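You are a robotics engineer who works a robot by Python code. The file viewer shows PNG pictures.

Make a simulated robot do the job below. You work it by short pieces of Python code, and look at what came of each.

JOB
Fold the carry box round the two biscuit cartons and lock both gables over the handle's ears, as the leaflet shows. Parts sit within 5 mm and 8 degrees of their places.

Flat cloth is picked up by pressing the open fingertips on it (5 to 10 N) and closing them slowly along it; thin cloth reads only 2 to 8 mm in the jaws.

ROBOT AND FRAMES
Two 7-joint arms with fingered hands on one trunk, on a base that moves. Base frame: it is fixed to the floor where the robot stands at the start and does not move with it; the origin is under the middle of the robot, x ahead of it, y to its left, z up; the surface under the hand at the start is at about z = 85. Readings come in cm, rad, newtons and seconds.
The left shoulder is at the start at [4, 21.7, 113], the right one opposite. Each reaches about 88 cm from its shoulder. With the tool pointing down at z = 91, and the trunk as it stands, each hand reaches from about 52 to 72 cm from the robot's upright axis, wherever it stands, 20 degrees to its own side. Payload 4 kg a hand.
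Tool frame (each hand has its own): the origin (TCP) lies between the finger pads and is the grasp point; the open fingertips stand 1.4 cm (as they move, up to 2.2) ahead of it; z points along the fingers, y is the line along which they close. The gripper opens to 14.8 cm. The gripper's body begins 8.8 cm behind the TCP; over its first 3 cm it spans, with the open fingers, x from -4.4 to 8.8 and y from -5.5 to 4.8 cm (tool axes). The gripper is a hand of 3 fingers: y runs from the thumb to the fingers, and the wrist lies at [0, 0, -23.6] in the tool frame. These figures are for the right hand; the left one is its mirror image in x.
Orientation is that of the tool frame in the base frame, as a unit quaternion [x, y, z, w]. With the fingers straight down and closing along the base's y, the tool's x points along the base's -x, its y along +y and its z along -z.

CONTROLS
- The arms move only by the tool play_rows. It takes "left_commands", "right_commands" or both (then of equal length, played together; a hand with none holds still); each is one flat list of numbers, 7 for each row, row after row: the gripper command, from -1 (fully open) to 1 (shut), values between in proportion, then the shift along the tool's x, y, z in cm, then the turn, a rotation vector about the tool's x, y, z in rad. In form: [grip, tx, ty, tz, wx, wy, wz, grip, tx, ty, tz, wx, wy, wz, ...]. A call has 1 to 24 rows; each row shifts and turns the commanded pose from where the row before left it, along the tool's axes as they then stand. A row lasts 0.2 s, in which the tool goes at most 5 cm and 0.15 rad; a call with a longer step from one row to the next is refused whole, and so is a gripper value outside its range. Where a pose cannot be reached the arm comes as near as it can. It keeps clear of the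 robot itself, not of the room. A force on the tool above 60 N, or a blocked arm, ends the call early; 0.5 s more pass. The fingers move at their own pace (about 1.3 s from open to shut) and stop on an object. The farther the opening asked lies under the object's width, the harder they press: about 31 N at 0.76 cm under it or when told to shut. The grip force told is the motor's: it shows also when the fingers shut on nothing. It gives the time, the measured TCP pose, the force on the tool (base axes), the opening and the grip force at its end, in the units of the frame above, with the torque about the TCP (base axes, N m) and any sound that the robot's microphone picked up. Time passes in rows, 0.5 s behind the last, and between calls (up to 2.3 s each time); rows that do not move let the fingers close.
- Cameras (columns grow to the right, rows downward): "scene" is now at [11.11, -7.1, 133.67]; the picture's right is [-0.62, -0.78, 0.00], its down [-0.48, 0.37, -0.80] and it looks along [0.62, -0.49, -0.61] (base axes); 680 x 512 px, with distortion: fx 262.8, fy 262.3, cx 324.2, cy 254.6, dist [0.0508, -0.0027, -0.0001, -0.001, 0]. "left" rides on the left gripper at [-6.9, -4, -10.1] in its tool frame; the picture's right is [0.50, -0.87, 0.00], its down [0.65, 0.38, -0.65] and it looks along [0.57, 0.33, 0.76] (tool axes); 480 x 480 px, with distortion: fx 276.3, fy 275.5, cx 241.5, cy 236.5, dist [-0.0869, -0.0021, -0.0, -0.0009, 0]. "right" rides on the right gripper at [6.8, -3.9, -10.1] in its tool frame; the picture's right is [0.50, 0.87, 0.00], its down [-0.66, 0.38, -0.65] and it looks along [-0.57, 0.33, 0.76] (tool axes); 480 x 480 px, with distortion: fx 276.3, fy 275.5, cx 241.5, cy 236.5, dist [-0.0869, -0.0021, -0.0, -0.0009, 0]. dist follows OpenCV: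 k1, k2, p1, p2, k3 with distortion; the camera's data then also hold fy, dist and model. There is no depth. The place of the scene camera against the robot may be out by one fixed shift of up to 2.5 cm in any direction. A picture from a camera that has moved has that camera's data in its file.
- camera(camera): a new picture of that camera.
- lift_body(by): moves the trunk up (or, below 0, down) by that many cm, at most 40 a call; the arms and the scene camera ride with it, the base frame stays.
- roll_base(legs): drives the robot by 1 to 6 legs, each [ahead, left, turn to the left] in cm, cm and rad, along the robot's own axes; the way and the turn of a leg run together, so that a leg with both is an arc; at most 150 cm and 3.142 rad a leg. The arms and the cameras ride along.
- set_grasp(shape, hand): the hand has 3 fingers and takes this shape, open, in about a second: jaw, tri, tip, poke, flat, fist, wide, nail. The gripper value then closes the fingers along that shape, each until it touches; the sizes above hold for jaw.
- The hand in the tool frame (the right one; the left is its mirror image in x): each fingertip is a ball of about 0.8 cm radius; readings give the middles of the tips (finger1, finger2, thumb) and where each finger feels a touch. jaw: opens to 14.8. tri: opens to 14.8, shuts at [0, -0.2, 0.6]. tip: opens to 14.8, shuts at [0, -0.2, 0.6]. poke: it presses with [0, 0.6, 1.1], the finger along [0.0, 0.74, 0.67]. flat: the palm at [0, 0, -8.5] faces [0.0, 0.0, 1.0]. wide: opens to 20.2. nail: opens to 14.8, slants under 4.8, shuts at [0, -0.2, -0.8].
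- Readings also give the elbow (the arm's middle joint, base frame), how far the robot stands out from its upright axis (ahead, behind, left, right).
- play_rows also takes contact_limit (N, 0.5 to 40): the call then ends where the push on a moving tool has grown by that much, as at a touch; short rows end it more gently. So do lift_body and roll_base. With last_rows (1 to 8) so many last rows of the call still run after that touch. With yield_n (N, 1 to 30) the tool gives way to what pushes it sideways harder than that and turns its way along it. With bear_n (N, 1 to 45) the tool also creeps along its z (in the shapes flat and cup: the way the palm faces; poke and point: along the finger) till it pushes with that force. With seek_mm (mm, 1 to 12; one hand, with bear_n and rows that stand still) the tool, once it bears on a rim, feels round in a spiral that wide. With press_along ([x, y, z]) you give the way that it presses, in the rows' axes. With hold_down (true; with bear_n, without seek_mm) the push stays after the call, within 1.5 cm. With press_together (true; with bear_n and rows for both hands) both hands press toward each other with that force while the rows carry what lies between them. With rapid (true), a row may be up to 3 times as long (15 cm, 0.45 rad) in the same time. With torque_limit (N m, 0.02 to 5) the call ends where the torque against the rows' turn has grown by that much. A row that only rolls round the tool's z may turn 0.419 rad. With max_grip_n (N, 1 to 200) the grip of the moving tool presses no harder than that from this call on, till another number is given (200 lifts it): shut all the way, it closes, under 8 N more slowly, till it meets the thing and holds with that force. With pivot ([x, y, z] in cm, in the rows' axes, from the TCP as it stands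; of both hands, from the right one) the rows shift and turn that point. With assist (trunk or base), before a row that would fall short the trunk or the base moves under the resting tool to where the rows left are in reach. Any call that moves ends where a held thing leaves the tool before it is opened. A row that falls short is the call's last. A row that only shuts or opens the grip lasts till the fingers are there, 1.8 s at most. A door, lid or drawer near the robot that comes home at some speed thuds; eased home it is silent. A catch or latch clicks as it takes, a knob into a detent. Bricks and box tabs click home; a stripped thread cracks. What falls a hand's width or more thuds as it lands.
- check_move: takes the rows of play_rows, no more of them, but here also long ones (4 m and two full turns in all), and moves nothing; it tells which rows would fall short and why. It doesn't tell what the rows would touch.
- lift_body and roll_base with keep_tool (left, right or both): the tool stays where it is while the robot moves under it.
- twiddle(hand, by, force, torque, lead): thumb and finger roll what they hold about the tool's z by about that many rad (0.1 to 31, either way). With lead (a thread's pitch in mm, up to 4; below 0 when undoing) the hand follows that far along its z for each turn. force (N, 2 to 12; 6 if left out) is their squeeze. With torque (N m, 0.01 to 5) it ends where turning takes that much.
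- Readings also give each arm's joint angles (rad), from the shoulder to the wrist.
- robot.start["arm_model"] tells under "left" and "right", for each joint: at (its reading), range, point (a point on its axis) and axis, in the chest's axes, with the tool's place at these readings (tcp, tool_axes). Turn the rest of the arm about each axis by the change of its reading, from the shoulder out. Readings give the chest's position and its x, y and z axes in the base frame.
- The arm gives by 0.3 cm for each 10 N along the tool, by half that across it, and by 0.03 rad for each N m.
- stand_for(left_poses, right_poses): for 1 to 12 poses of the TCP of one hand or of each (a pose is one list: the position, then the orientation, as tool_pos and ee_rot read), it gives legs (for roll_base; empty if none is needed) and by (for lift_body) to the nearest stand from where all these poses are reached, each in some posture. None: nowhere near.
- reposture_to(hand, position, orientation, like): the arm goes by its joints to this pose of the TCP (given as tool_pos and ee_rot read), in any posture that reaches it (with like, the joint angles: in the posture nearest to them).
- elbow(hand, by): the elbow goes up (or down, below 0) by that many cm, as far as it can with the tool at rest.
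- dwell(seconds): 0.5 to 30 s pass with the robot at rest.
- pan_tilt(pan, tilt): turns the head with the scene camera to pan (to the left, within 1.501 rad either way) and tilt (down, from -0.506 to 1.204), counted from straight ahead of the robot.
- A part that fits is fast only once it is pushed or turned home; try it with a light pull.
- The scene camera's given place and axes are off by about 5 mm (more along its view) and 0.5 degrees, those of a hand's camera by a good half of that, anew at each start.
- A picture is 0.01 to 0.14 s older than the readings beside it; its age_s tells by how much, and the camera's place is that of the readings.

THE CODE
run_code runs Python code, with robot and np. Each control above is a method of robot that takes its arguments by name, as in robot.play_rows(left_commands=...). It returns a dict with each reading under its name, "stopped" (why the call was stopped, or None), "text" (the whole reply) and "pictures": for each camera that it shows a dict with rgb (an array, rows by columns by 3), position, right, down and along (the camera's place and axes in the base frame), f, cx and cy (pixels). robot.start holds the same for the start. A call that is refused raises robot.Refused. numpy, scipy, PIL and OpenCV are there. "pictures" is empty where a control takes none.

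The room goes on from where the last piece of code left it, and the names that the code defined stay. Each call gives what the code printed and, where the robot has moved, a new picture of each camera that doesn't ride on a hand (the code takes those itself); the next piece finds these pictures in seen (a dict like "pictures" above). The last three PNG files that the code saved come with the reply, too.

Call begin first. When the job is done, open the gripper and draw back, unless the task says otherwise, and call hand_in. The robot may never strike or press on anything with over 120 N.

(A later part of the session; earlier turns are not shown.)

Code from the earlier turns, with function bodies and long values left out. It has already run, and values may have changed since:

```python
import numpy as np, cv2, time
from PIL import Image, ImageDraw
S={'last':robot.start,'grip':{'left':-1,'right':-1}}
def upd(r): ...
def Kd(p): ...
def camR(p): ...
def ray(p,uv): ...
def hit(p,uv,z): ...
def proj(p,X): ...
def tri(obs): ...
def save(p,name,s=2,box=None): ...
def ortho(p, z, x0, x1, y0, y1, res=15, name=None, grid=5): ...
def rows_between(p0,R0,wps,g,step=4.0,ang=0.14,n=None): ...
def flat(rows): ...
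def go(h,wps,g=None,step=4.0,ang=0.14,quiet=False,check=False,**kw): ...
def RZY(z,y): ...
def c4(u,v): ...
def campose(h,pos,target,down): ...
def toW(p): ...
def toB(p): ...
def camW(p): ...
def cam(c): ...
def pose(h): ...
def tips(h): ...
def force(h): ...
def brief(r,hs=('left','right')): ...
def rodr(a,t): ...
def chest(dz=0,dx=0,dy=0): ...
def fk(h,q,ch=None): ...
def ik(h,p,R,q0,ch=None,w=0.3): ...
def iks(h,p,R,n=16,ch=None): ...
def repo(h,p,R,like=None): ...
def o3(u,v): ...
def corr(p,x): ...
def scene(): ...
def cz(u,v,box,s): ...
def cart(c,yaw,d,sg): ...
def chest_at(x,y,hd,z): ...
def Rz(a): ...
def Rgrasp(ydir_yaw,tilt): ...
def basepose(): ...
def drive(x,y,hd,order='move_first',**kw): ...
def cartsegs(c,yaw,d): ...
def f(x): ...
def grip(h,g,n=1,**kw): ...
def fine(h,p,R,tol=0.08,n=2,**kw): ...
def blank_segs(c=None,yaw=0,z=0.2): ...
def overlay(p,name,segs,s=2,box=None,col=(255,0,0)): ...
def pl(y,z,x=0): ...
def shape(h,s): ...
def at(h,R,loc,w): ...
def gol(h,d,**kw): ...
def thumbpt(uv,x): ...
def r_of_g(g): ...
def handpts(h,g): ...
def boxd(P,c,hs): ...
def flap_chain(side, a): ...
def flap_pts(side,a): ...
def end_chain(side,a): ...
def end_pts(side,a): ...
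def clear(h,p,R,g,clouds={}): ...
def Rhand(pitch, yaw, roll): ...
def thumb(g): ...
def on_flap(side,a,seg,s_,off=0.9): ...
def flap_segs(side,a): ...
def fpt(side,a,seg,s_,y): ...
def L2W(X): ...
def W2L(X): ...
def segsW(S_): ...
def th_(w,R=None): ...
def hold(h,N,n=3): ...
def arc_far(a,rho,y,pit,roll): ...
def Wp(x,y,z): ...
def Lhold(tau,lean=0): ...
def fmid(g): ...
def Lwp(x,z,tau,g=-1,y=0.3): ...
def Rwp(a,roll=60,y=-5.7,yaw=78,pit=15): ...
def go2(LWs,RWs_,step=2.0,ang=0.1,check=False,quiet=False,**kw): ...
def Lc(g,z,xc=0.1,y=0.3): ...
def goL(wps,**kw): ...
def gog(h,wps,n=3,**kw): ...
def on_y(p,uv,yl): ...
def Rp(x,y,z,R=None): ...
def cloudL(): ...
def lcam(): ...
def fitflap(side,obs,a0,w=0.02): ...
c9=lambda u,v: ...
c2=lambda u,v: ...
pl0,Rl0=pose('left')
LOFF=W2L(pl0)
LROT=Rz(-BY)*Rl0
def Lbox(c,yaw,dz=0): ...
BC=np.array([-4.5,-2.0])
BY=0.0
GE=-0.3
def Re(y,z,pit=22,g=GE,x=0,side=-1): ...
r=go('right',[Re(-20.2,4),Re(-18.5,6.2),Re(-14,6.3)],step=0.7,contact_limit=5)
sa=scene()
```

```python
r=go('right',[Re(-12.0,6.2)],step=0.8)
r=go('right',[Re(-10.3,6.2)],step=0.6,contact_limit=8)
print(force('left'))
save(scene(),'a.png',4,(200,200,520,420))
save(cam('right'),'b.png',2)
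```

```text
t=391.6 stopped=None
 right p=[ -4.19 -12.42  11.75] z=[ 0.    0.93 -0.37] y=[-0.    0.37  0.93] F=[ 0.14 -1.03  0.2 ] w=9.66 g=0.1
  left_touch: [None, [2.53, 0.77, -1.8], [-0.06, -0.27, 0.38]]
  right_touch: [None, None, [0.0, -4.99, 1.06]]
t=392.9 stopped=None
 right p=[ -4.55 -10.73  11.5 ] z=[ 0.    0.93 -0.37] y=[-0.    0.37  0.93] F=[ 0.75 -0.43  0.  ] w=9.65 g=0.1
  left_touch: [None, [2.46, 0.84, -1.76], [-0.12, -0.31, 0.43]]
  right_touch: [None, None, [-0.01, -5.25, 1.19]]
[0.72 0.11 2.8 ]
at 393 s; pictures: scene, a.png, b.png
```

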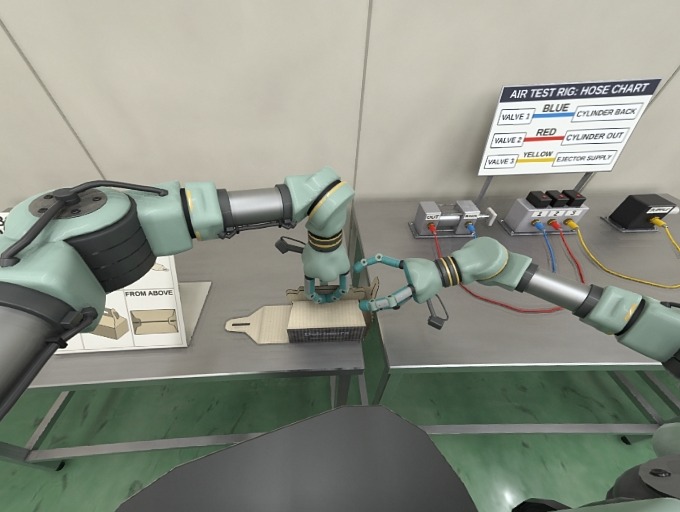

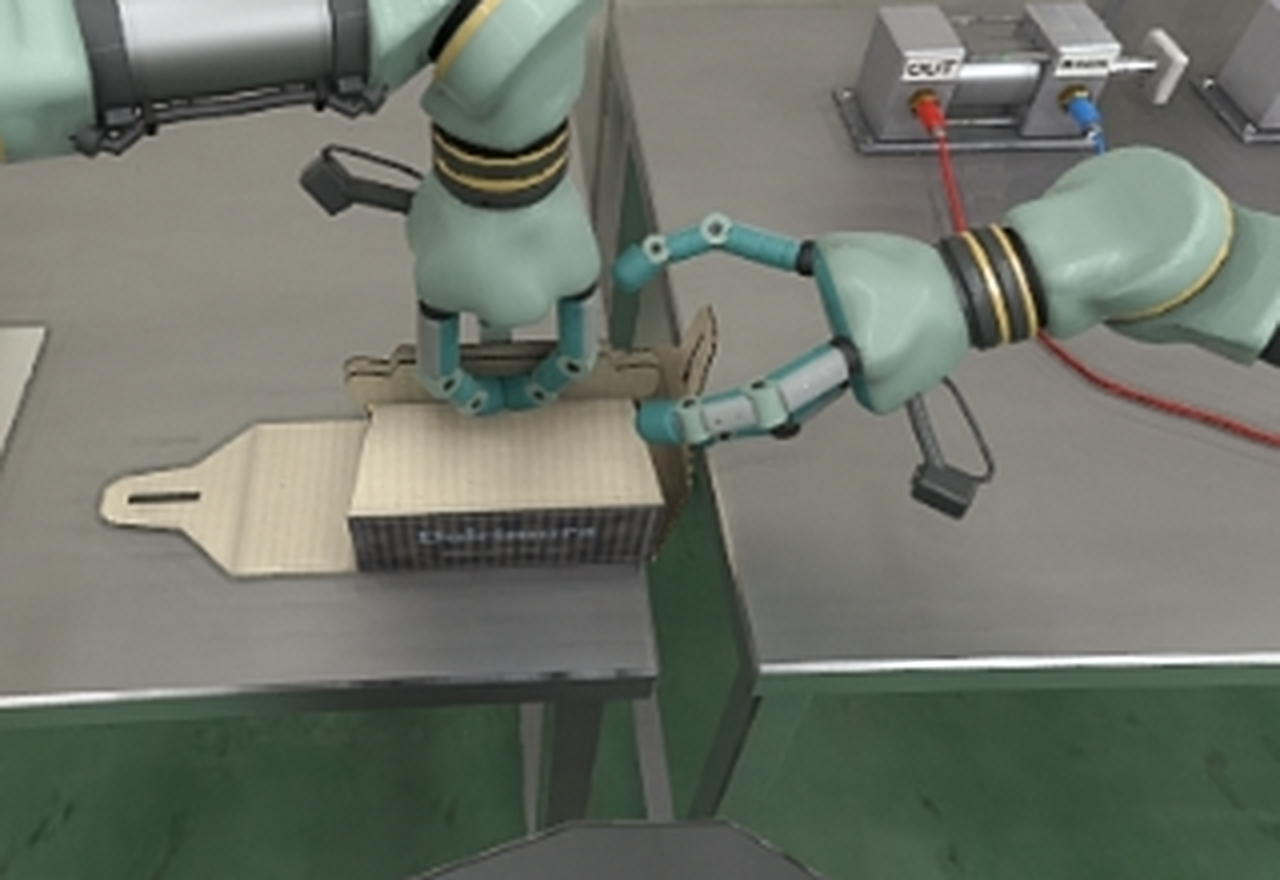

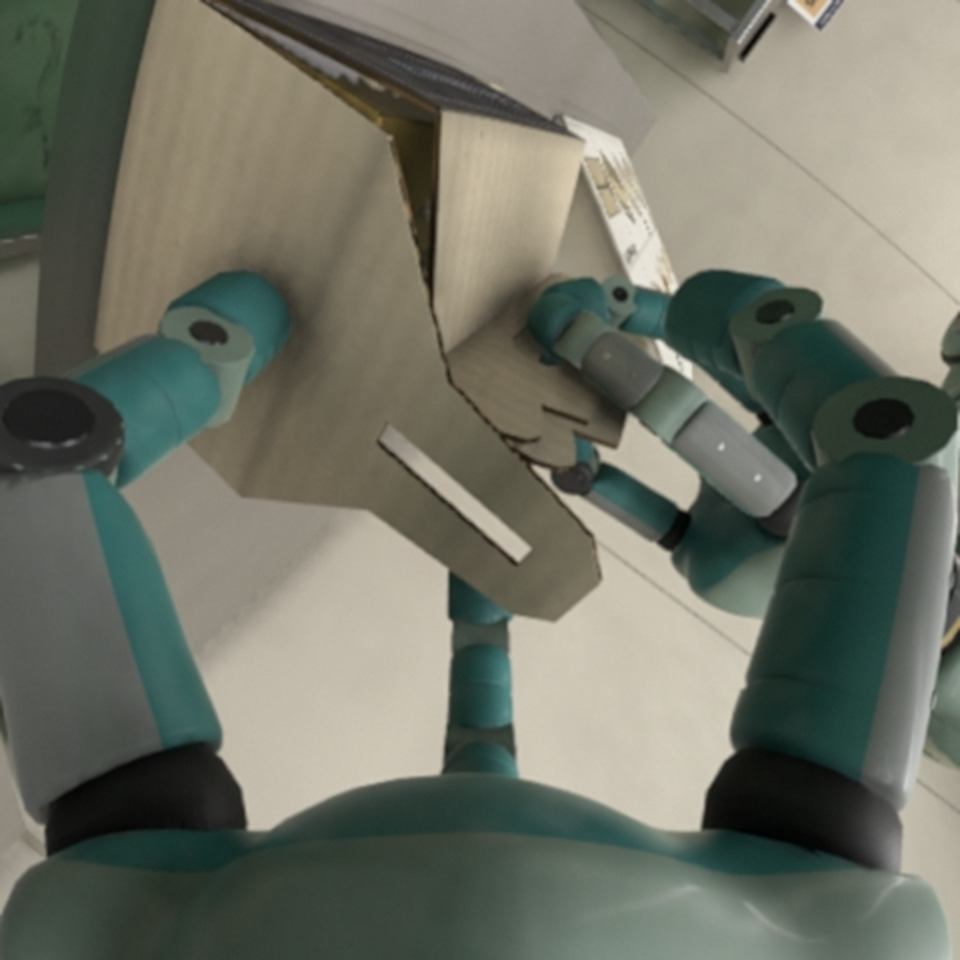

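```python
r=go('right',[Re(-9.4,6.2)],step=0.3,contact_limit=3)
print(force('left'), W2L(tips('right')[2]))
save(scene(),'a.png',4,(200,200,520,420))
save(cam('right'),'b.png',2)
save(lcam(),'c.png',2)
```

```text
t=393.9 stopped=None
 right p=[-4.53 -9.85 11.71] z=[ 0.    0.93 -0.37] y=[-0.    0.37  0.93] F=[-0.72 -1.32 -1.  ] w=9.63 g=0.0
  left_touch: [None, [2.48, 0.75, -1.83], [-0.07, -0.3, 0.4]]
  right_touch: [None, None, [-0.02, -5.4, 1.17]]
[0.27 0.12 2.5 ] [ 0.03 -9.49  6.32]
at 394 s; pictures: scene, a.png, b.png, c.png
```

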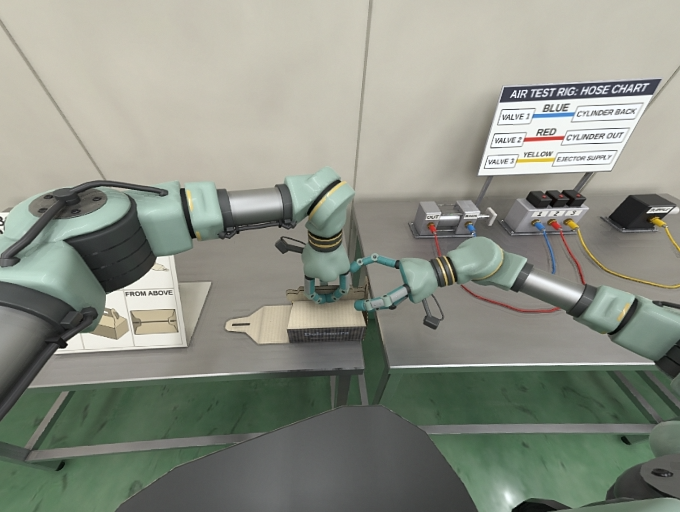

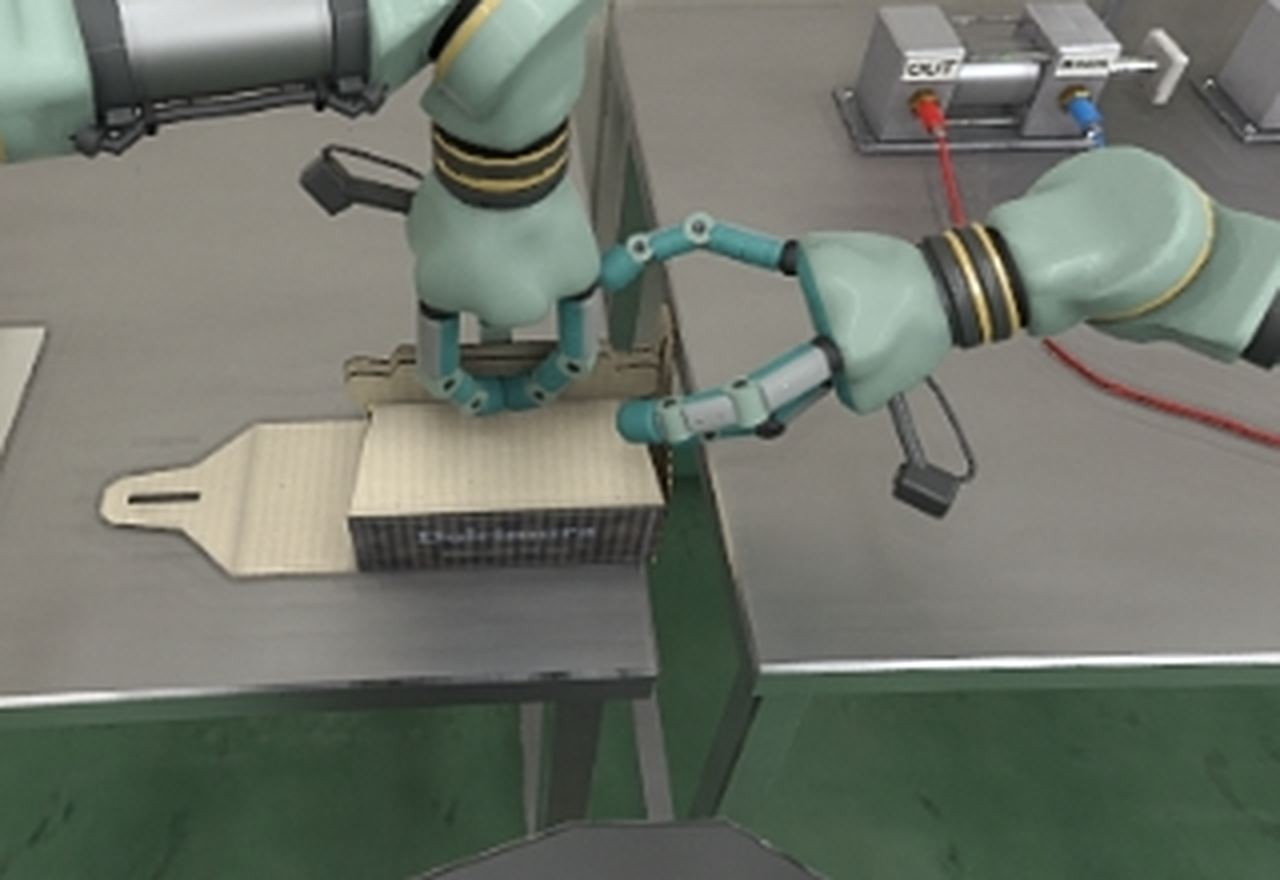

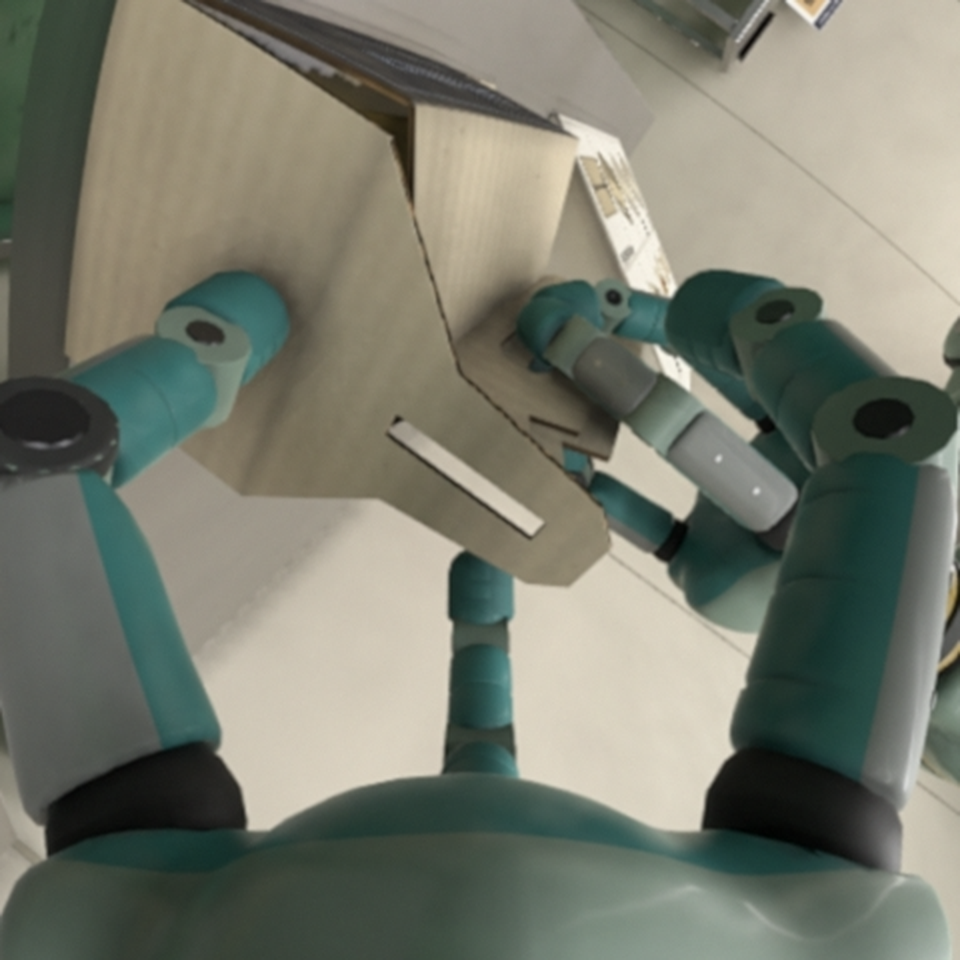

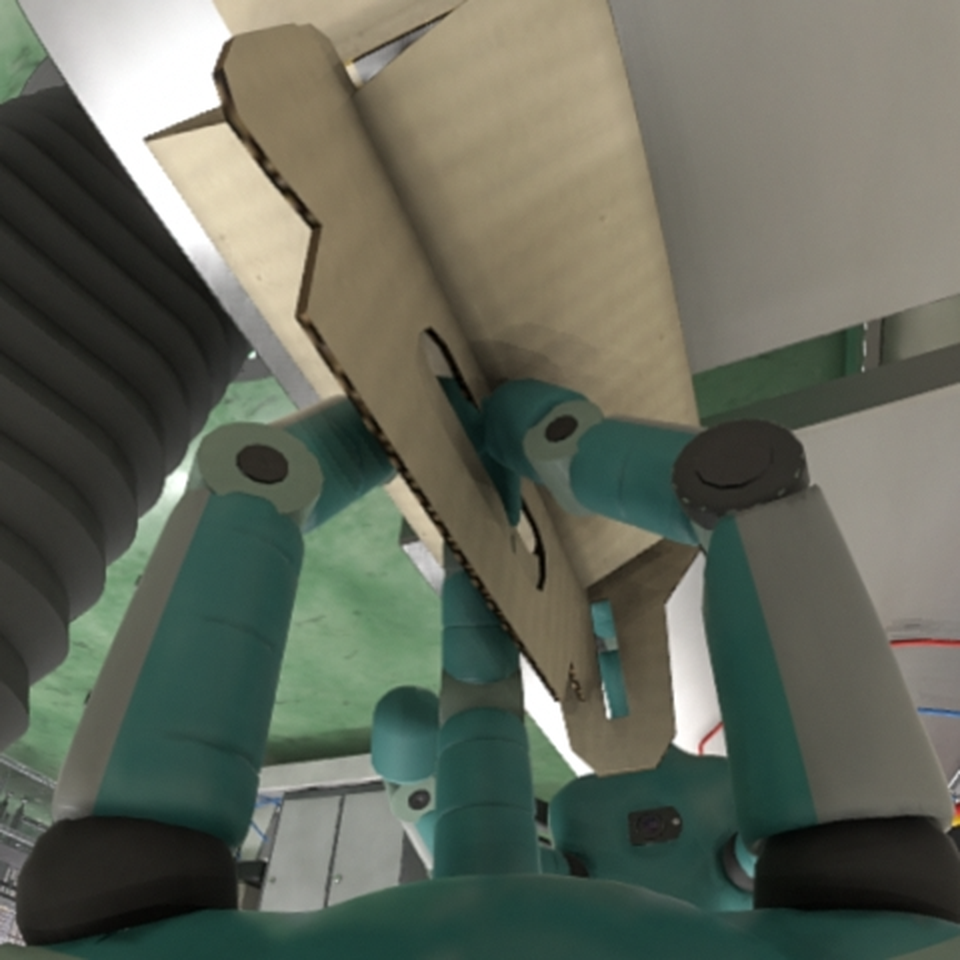

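```python
r=go('right',[Re(-9.0,6.2)],step=0.2,contact_limit=3)
r=upd(robot.dwell(seconds=0.5))
print(force('left'),force('right'), W2L(tips('right')[2]))
save(scene(),'a.png',8,(300,270,420,370))
p=cam('right'); save(p,'b.png',2)
for uv in [(392,140),(415,105),(243,493),(397,425),(535,530)]:
    print(uv,on_y(p,np.array(uv)/2,-8.5))
```

```text
t=394.9 stopped=None
 right p=[-4.51 -9.66 11.59] z=[ 0.    0.93 -0.38] y=[-0.    0.38  0.93] F=[-0.9  -2.61  0.2 ] w=9.65 g=0.0
  left_touch: [None, [2.5, 0.74, -1.74], [-0.12, -0.31, 0.46]]
  right_touch: [None, None, [0.05, -5.38, 1.27]]
[0.9  0.19 1.  ] [-0.76 -3.64  0.9 ] [-0.01 -9.25  6.16]
(392, 140) [-4.57 -8.5   6.86]
(415, 105) [-5.3  -8.5   6.98]
(243, 493) [ 5.56 -8.5   6.77]
(397, 425) [ 0.46 -8.5   9.61]
(535, 530) [ 0.52 -8.5  13.56]
at 395 s; pictures: scene, a.png, b.png
```

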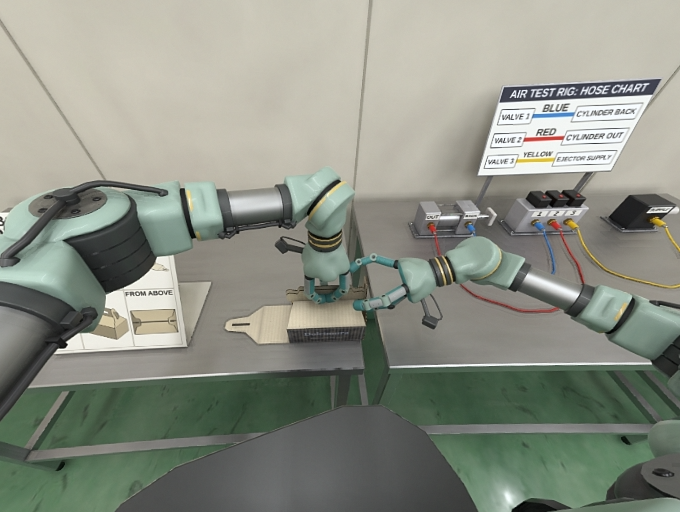

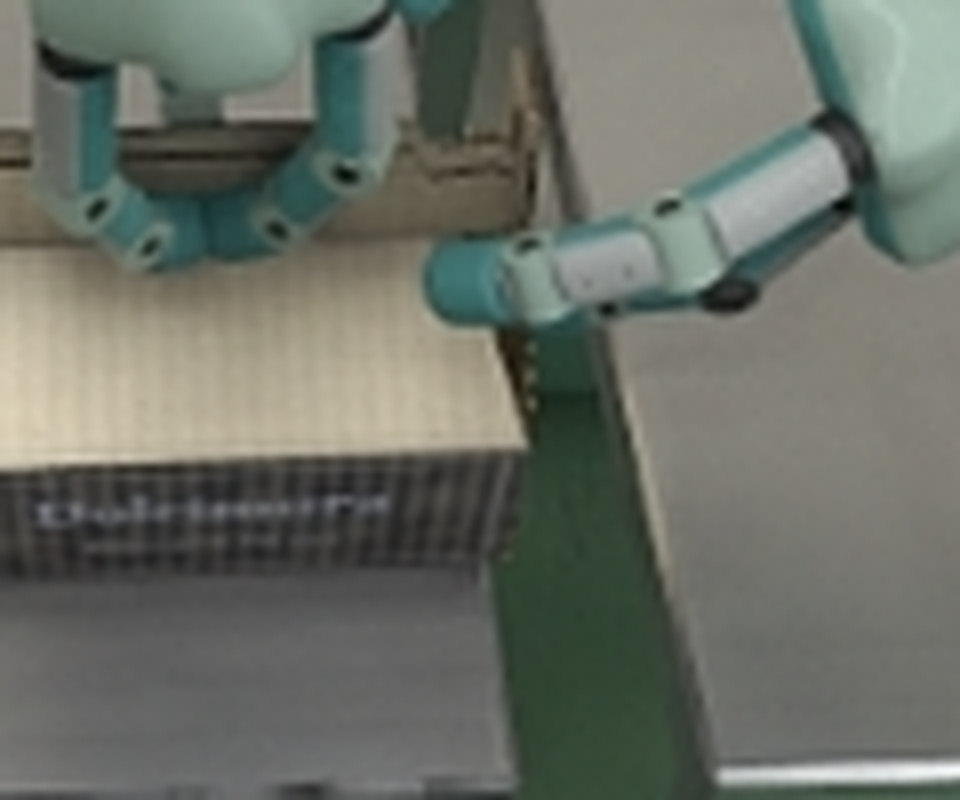

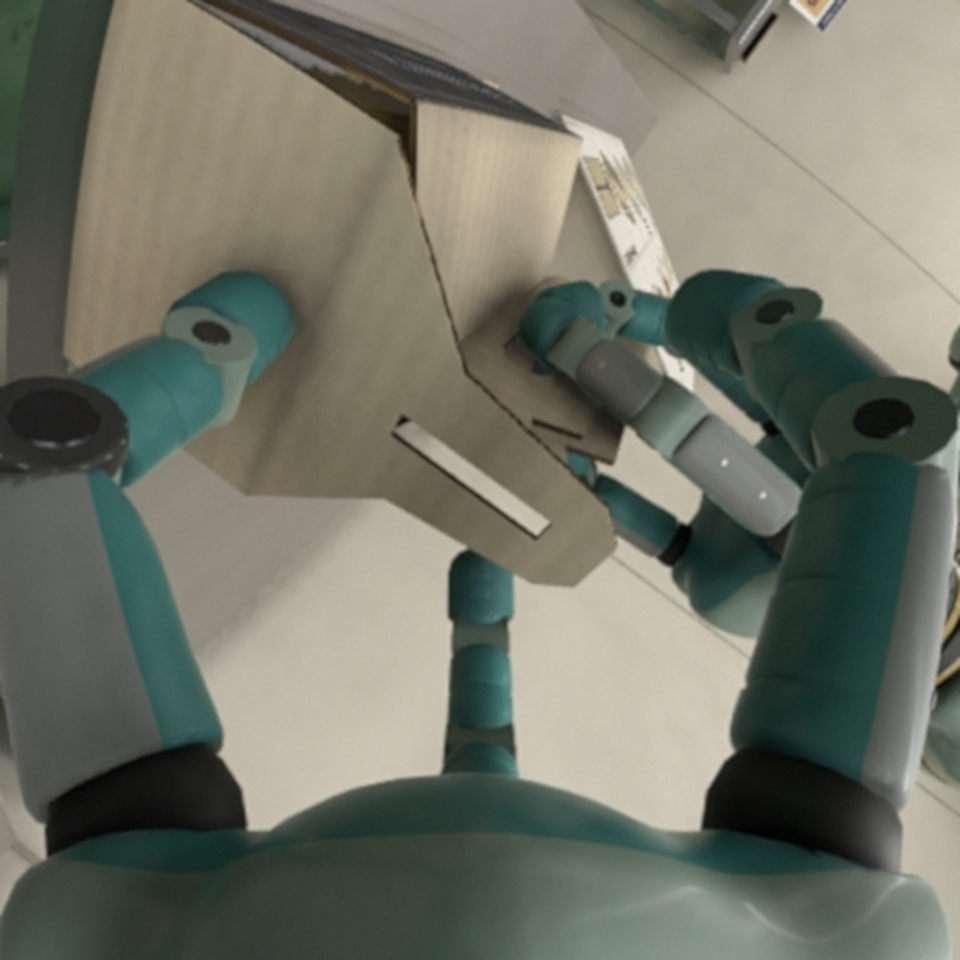

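```python
r=go('right',[Re(-12,6.2),Re(-16.5,6.0),Re(-22,6.0)],step=1.5)
r=go('right',[(np.array([-5.5,-25,12.]),Rhand(15,85,-30))],step=2)
print(force('left'))
save(scene(),'a.png',4,(200,200,520,420))
p=cam('right'); save(p,'b.png',2)
```

```text
t=397.8 stopped=None
 right p=[ -4.38 -22.31  11.48] z=[ 0.    0.93 -0.37] y=[0.   0.37 0.93] F=[ 0.69 -0.79 -0.8 ] w=9.64 g=0.0
  left_touch: [None, [2.48, 0.81, -1.81], [-0.05, -0.28, 0.35]]
t=399.0 stopped=None
 right p=[ -5.59 -25.02  11.6 ] z=[ 0.08  0.96 -0.26] y=[-0.48  0.27  0.83] F=[ 0.06  0.36 -0.6 ] w=9.64 g=0.0
  left_touch: [None, [2.47, 0.79, -1.72], [-0.06, -0.32, 0.42]]
[0.16 0.84 2.2 ]
at 399 s; pictures: scene, a.png, b.png
```

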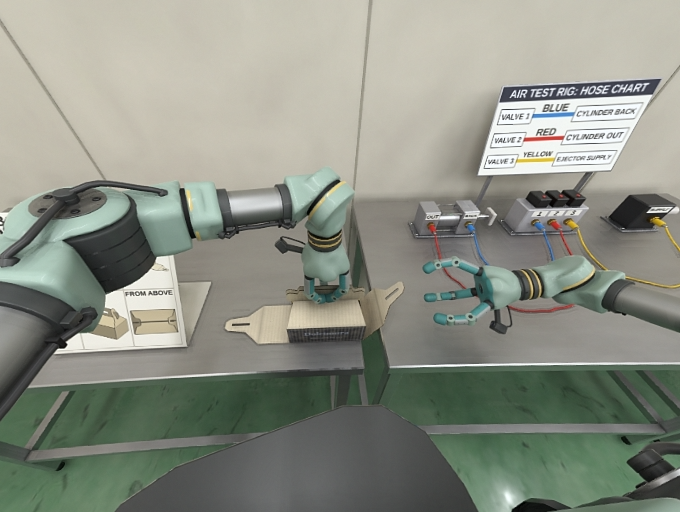

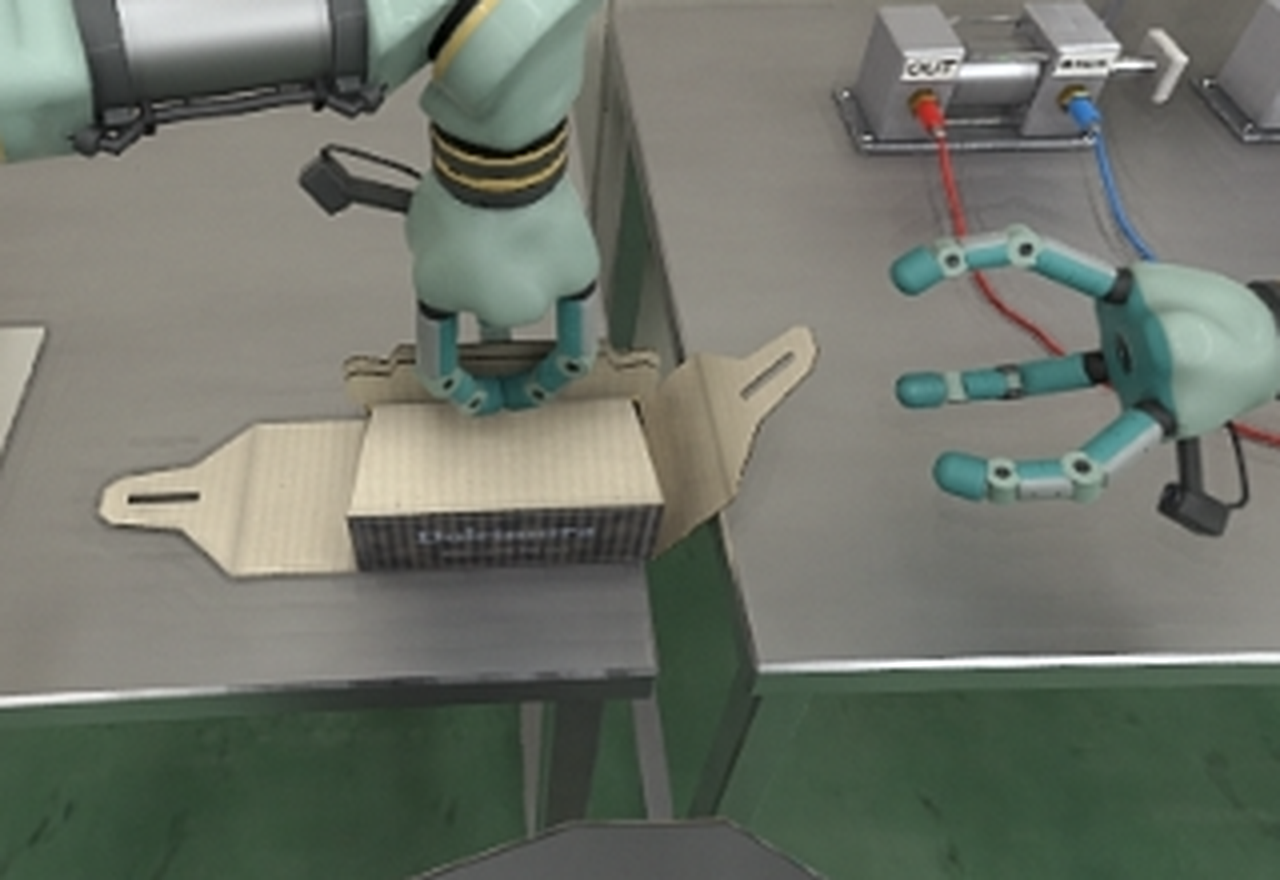

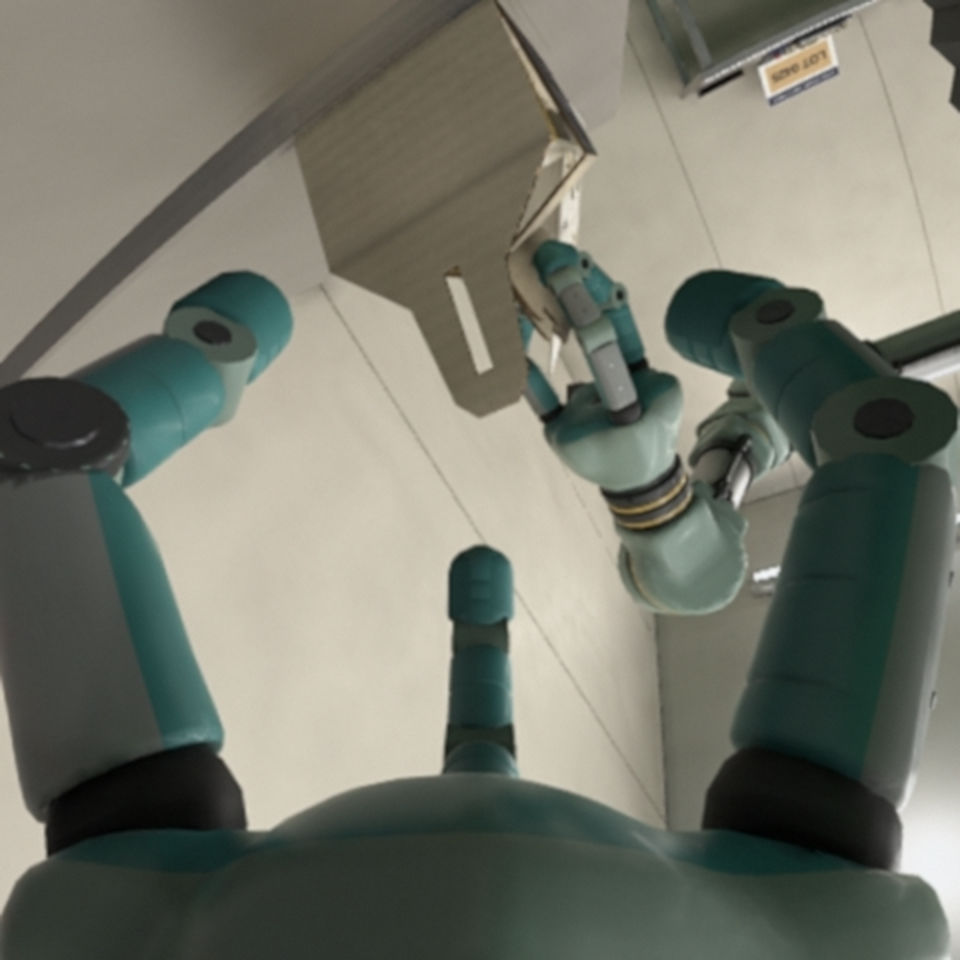

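```python
print(LOFF, LROT.as_matrix())
print(S['last']['text'])
```

```text
[-0.13  0.16 11.78] [[ 0.14 -0.99 -0.01]
 [-0.99 -0.14 -0.  ]
 [ 0.    0.01 -1.  ]]
time_s: 399.0
left_tool_pos: [40.0, -49.84, 96.47]
left_ee_rot: [-0.598, 0.801, 0.001, -0.006]
left_wrist_force: [0.5, 0.7, 2.2]
left_moment: [0.04, 0.01, 0.03]
left_grip_width: 0.8
left_grip_force: 30.7
left_shape: jaw
left_fingertips: [[-0.57, 0.51, 0.42], [0.39, 0.67, 0.17], [-0.06, -0.56, 0.27]]
left_touch: [-, [2.47, 0.79, -1.72], [-0.06, -0.32, 0.42]]
left_joint angles: [1.58, -0.145, -1.689, 1.321, -2.063, 1.744, 0.806]
left_elbow: [38.52, -21.49, 123.05]
right_tool_pos: [29.53, -70.44, 96.6]
right_ee_rot: [-0.005, 0.793, 0.528, 0.303]
right_wrist_force: [0.2, 0.3, -0.6]
right_moment: [-0.02, 0.03, 0.0]
right_grip_width: 9.64
right_grip_force: 0.0
right_shape: jaw
right_fingertips: [[4.76, 2.8, 0.7], [-4.74, 2.77, 0.55], [0.01, -5.62, 0.56]]
right_joint angles: [-0.171, 1.356, -0.239, 1.62, -0.686, 1.246, 0.387]
right_elbow: [-7.03, -85.42, 114.54]
right joints allow a turn about the tool's z of: [2.793, -3.665]
trunk travel left (down, up): [-40.4, 10.2]
robot x, y, heading: [-2.83, -28.46, -0.169]
stands out: [52.8, 27.6, 27.6, 65.1]
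chest position: [-2.39, -28.69, 123.32]
chest axes: [[0.9858, -0.1679, -0.0035], [0.168, 0.9858, 0.0028], [0.003, -0.0034, 1.0]]
head pan, tilt: [-0.298, 0.75]
at 399 s; pictures: none, as the robot has not moved
```

```python
BC=np.array([-4.1,-2.0]) if isinstance(BC,np.ndarray) else (-4.1,-2.0)
def handdist(pR,RR,gR,pL=None,RL=None,gL=1):
    if pL is None: pL,RL=pose('left')
    A,na=handpts('right',gR); B,nb=handpts('left',gL)
    PA=pR+RR.apply(A[:,:3]); PB=pL+RL.apply(B[:,:3])
    D=np.linalg.norm(PA[:,None]-PB[None],axis=2)-A[:,3][:,None]-B[:,3][None]
    i,j=np.unravel_index(D.argmin(),D.shape); return '%s-%s %.1f'%(na[i],nb[j],D[i,j])
E=end_pts(-1,[56,54])
roofs=np.r_[flap_pts(-1,[86,150,80])[:70*15],flap_pts(1,[94,142,100])[:70*15]]
for roll in(-90,90):
  for pit in(35,45,55,65):
    for y in(-6.0,-7.0):
        R=Rhand(pit,90,roll); 
        for g in(0.95,0.4):
            p=at('right',R,[0,-0.2,0.6],Wp(-0.7,y,12.0))
            print(roll,pit,y,g,handdist(p,R,g),clear('right',p,R,g,{'E':E,'roof':roofs}))
```

```text
-90 35 -6.0 0.95 f21-f10 0.6  | E palm 1.9 cam 1.6 | roof f12 0.7 f22 1.6 th2 0.5
-90 35 -6.0 0.4 f22-f10 -0.7  | E f10 1.8 palm 1.9 cam 1.6 | roof f12 -0.0 th2 1.5
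-90 35 -7.0 0.95 f22-f10 1.5  | E f10 1.4 palm 2.0 | roof f12 0.7 f22 1.6 th2 0.5
-90 35 -7.0 0.4 f22-f10 0.2  | E f10 1.2 palm 2.0 | roof f12 0.4 th2 1.5
-90 45 -6.0 0.95 f21-f10 0.1  | roof f12 0.7 f22 1.5 th2 0.5
-90 45 -6.0 0.4 f22-f10 -0.9  | roof f12 0.3 th2 1.5
-90 45 -7.0 0.95 f21-f10 1.1  | roof f12 0.8 f22 1.5 th2 0.5
-90 45 -7.0 0.4 f22-f10 -0.1  | E f10 1.9 | roof f12 0.8 th2 1.5
-90 55 -6.0 0.95 f21-f10 -0.5  | roof f12 0.8 f22 1.4 th2 0.5
-90 55 -6.0 0.4 f22-f10 -1.1  | roof f12 0.7 th2 1.5
-90 55 -7.0 0.95 f21-f10 0.5  | roof f12 0.8 f22 1.4 th2 0.5
-90 55 -7.0 0.4 f22-f10 -0.5  | roof f12 1.3 th2 1.5
-90 65 -6.0 0.95 f21-f10 -1.1  | roof f12 0.8 f22 1.3 th2 0.5
-90 65 -6.0 0.4 f21-f10 -1.1  | roof f12 1.1 th2 1.5
-90 65 -7.0 0.95 f21-f10 -0.1  | roof f12 0.9 f22 1.3 th2 0.5
-90 65 -7.0 0.4 f21-f10 -0.8  | roof f12 1.7 th2 1.5
90 35 -6.0 0.95 f12-f11 1.6  | E f20 1.7 palm 1.5 | roof f12 1.2 f22 -0.2 th2 1.1
90 35 -6.0 0.4 f12-f11 1.3  | E f20 1.4 palm 1.5 | roof f22 -0.8
90 35 -7.0 0.95 f12-f10 2.3  | E f20 1.0 palm 1.6 | roof f12 1.2 f22 -0.2 th2 1.1
90 35 -7.0 0.4 f12-f11 1.8  | E f20 0.6 palm 1.6 | roof f22 0.2
90 45 -6.0 0.95 f12-f11 1.5  | roof f12 1.1 f22 -0.1 th2 1.1
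90 45 -6.0 0.4 f12-f11 1.2  | roof f22 -0.4
90 45 -7.0 0.95 f12-f10 2.1  | roof f12 1.1 f22 -0.0 th2 1.1
90 45 -7.0 0.4 f12-f11 1.7  | E f20 1.3 | roof f22 0.5
90 55 -6.0 0.95 f12-f11 1.3  | roof f12 1.0 f22 -0.0 th2 1.1
90 55 -6.0 0.4 f12-f11 1.1  | roof f22 0.0
90 55 -7.0 0.95 f11-f10 1.8  | roof f12 1.0 f22 0.1 th2 1.1
90 55 -7.0 0.4 f12-f11 1.6  | roof f22 0.9
90 65 -6.0 0.95 cam-body -0.2  | roof f12 0.8 f22 0.1 th2 1.1
90 65 -6.0 0.4 cam-body -0.2  | roof f12 1.8 f22 0.4
90 65 -7.0 0.95 cam-body 0.5  | roof f12 0.8 f22 0.3 th2 1.1
90 65 -7.0 0.4 cam-body 0.5  | roof f12 1.8 f22 1.3
at 399 s; pictures: none, as the robot has not moved
```

```python
Rv=Rhand(45,90,-90)
pv=Wp(-3.0,-13.5,19.0)
wps=[(np.array([-6.5,-24,21.]),Rhand(35,88,-70),-0.6),(pv,Rv,-0.6)]
for w in wps: print(handdist(w[0],w[1],w[2]),clear('right',w[0],w[1],w[2],{'E':E,'roof':roofs}))
go('right',wps,check=True)
r=go('right',wps,step=2.5)
p=cam('right'); save(p,'b.png',2); print(W2L(p['position']))
```

```text
f22-palm 12.4 
f22-palm 4.8 
every row is in reach
right fingertips at the last pose, as now bent (base frame): [[28.4, -62.6, 100.4], [31.2, -56.5, 107.2], [37.4, -63.0, 103.8]]
t=401.5 stopped=None
 right p=[ -6.99 -15.41  19.24] z=[-0.01  0.71 -0.7 ] y=[-1. -0.  0.] F=[-0.12 -0.94 -0.1 ] w=11.87 g=0.0
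  left_touch: [None, [2.4, 0.85, -1.7], [-0.15, -0.27, 0.41]]
[  1.07 -25.55  21.57]
at 401 s; pictures: scene, b.png
```

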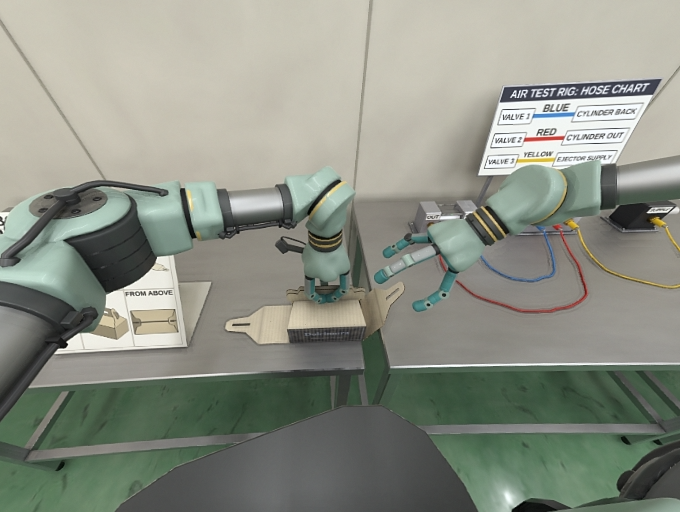

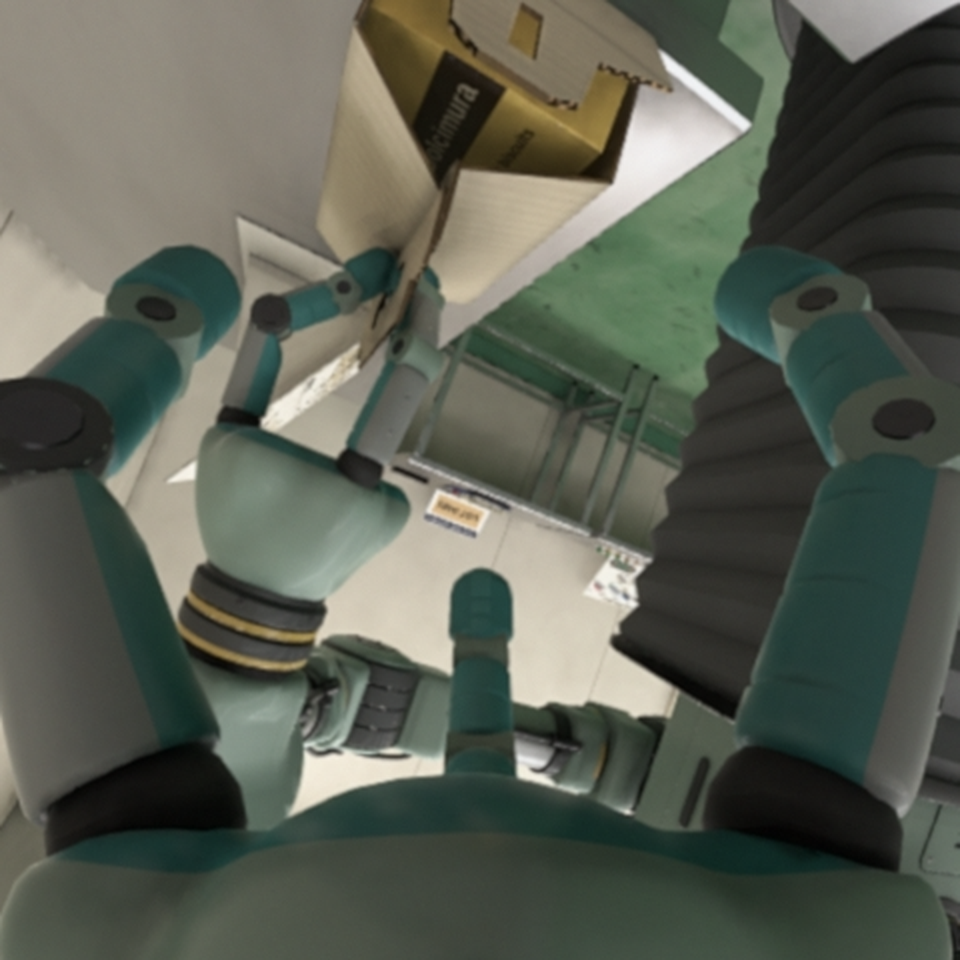

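```python
def rect(p,ax,c,a0,a1,z0,z1,res=60,name='r.png',grid=1,lines=None):
    A=np.arange(a0,a1,1/res); Z=np.arange(z1,z0,-1/res); AA,ZZ=np.meshgrid(A,Z)
    L=np.c_[AA.ravel(),np.full(AA.size,c),ZZ.ravel()] if ax=='y' else np.c_[np.full(AA.size,c),-AA.ravel(),ZZ.ravel()]
    Wd=Rz(BY).apply(L)+[BC[0],BC[1],0]
    cc=(Wd-p['position'])@camR(p).T
    xn,yn=cc[:,0]/cc[:,2],cc[:,1]/cc[:,2]; r2=xn*xn+yn*yn
    k1,k2,p1,p2,k3=p['dist']; d=1+k1*r2+k2*r2*r2
    u=p['f']*(xn*d+2*p1*xn*yn+p2*(r2+2*xn*xn))+p['cx']; v=p.get('fy',p['f'])*(yn*d+p1*(r2+2*yn*yn)+2*p2*xn*yn)+p['cy']
    bad=(cc[:,2]<0.5)|(r2>3); u[bad]=-9; v[bad]=-9
    im=cv2.remap(p['rgb'],u.reshape(AA.shape).astype('f4'),v.reshape(AA.shape).astype('f4'),cv2.INTER_CUBIC)
    im=Image.fromarray(im); D=ImageDraw.Draw(im)
    if grid:
        for a in np.arange(np.ceil(a0/grid)*grid,a1,grid):
            for z in np.arange(np.ceil(z0/grid)*grid,z1,grid):
                x,y=(a-a0)*res,(z1-z)*res; D.line([(x-3,y),(x+3,y)],fill=(255,0,0)); D.line([(x,y-3),(x,y+3)],fill=(255,0,0))
            D.text(((a-a0)*res+2,2),'%g'%(a if ax=='y' else -a),fill=(255,255,0))
        for z in np.arange(np.ceil(z0/grid)*grid,z1,grid): D.text((2,(z1-z)*res-10),'%g'%z,fill=(255,255,0))
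    if name: im.save(name)
    return im
rect(p,'y',-7.3,-7,7,5,18,70,'a.png')
rect(scene(),'x',-0.7,-10,10,7,17,55,'b.png')
rect(lcam(),'x',-0.5,-10,10,7,17,55,'c.png')
```

```text
at 401 s; pictures: a.png, b.png, c.png
```

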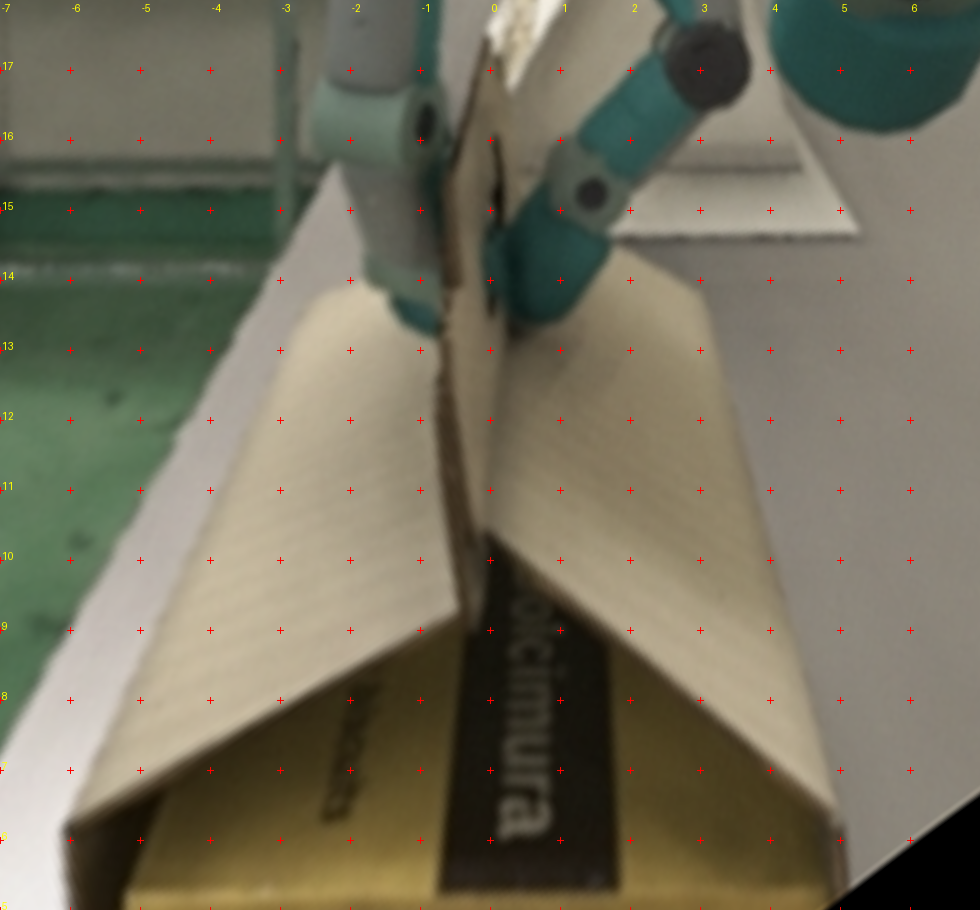

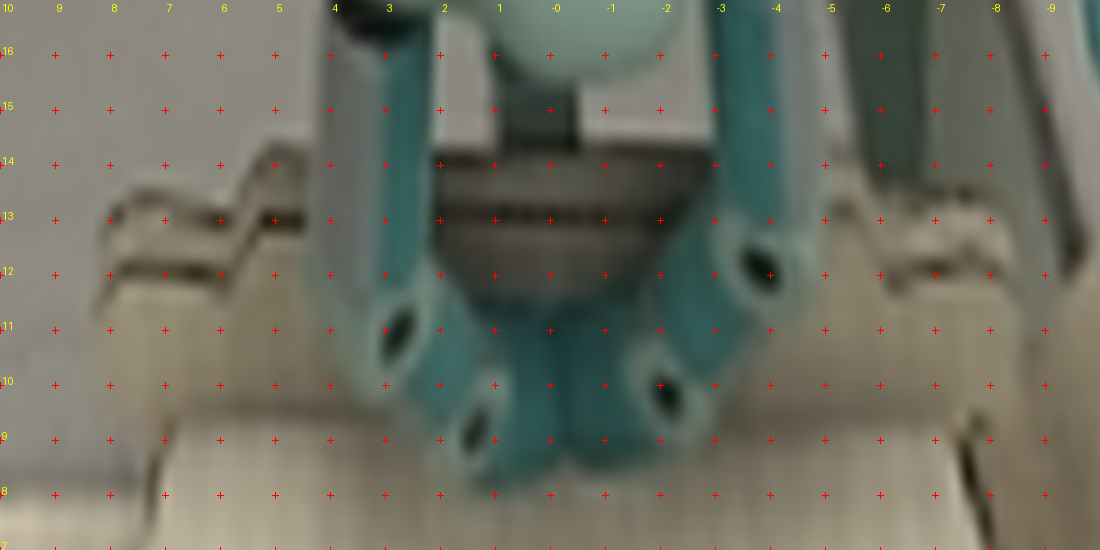

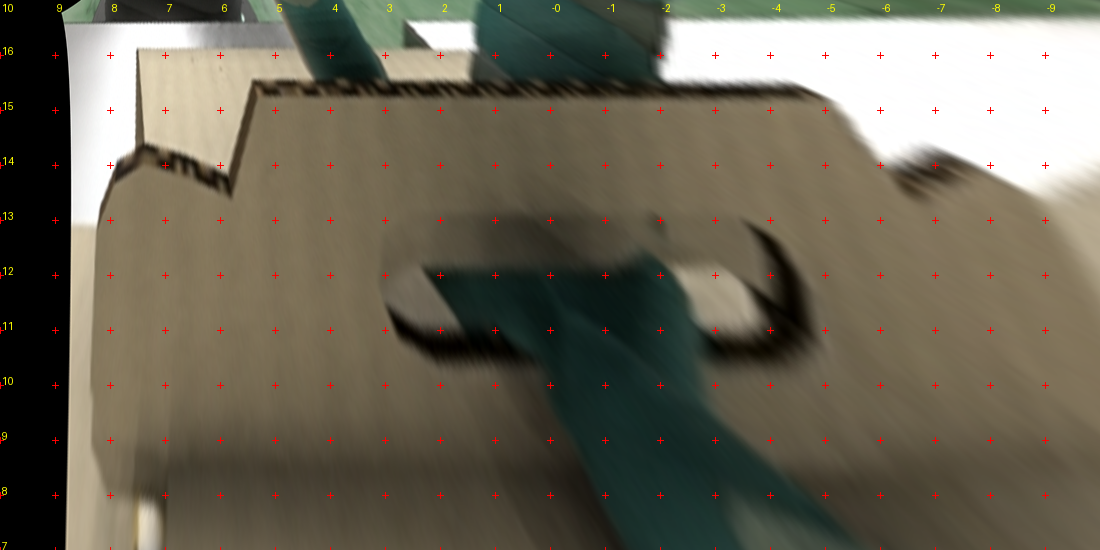

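```python
RP=Rz(BY)*Rhand(45,90,90)
def Rpin(x,y,z,back=0,R=None): 
    R=RP if R is None else R
    return at('right',R,[0,-0.32,0.6+back],Wp(x,y,z))
pa=Wp(-1,-19,25)
wps=[(pa,Rhand(45,90,-90),0.5),(pa,Rhand(45,90,0),0.5),(pa,RP,0.5)]
for w in wps+[(Rpin(-0.4,-6.8,11.8,b),RP,0.5) for b in(8,4,2,0)]: print(handdist(w[0],w[1],w[2]),clear('right',w[0],w[1],w[2],{'E':E,'roof':roofs}))
r=go('right',wps[:1],step=3,quiet=True)
go('right',wps[1:],check=True)
r=go('right',wps[1:],step=3)
go('right',[(Rpin(-0.4,-6.8,11.8,b),RP,0.5) for b in(6,0)],check=True)
r=go('right',[(Rpin(-0.4,-6.8,11.8,5),RP,0.5)],step=2)
p=cam('right'); save(p,'b.png',2)
save(scene(),'a.png',4,(200,180,520,400))
```

```text
f22-palm 11.7 
f12-palm 12.2 
f12-palm 11.8 
f12-f10 6.1 
f12-f10 3.5  | E f20 1.6
f12-f10 2.4  | E f20 1.3
f12-f11 2.0  | E f20 1.5 | roof f22 0.2 th2 1.8
every row is in reach
right fingertips at the last pose, as now bent (base frame): [[34.2, -65.5, 111.6], [32.5, -69.3, 107.4], [28.0, -64.9, 109.5]]
t=408.1 stopped=None
 right p=[ -5.12 -21.14  24.89] z=[ 0.01  0.71 -0.71] y=[ 1.   -0.01  0.01] F=[0.37 0.39 0.2 ] w=3.57 g=0.0
  left_touch: [None, [2.47, 0.76, -1.69], [-0.12, -0.29, 0.51]]
every row is in reach
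right fingertips at the last pose, as now bent (base frame): [[39.4, -55.3, 98.5], [38.1, -58.2, 95.3], [35.2, -55.2, 96.9]]
t=410.1 stopped=None
 right p=[ -4.13 -12.73  15.87] z=[ 0.    0.71 -0.71] y=[ 1. -0. -0.] F=[-0.05 -0.13  0.6 ] w=3.57 g=0.0
  left_touch: [None, [2.36, 0.73, -1.73], [-0.1, -0.23, 0.43]]
at 410 s; pictures: scene, b.png, a.png
```

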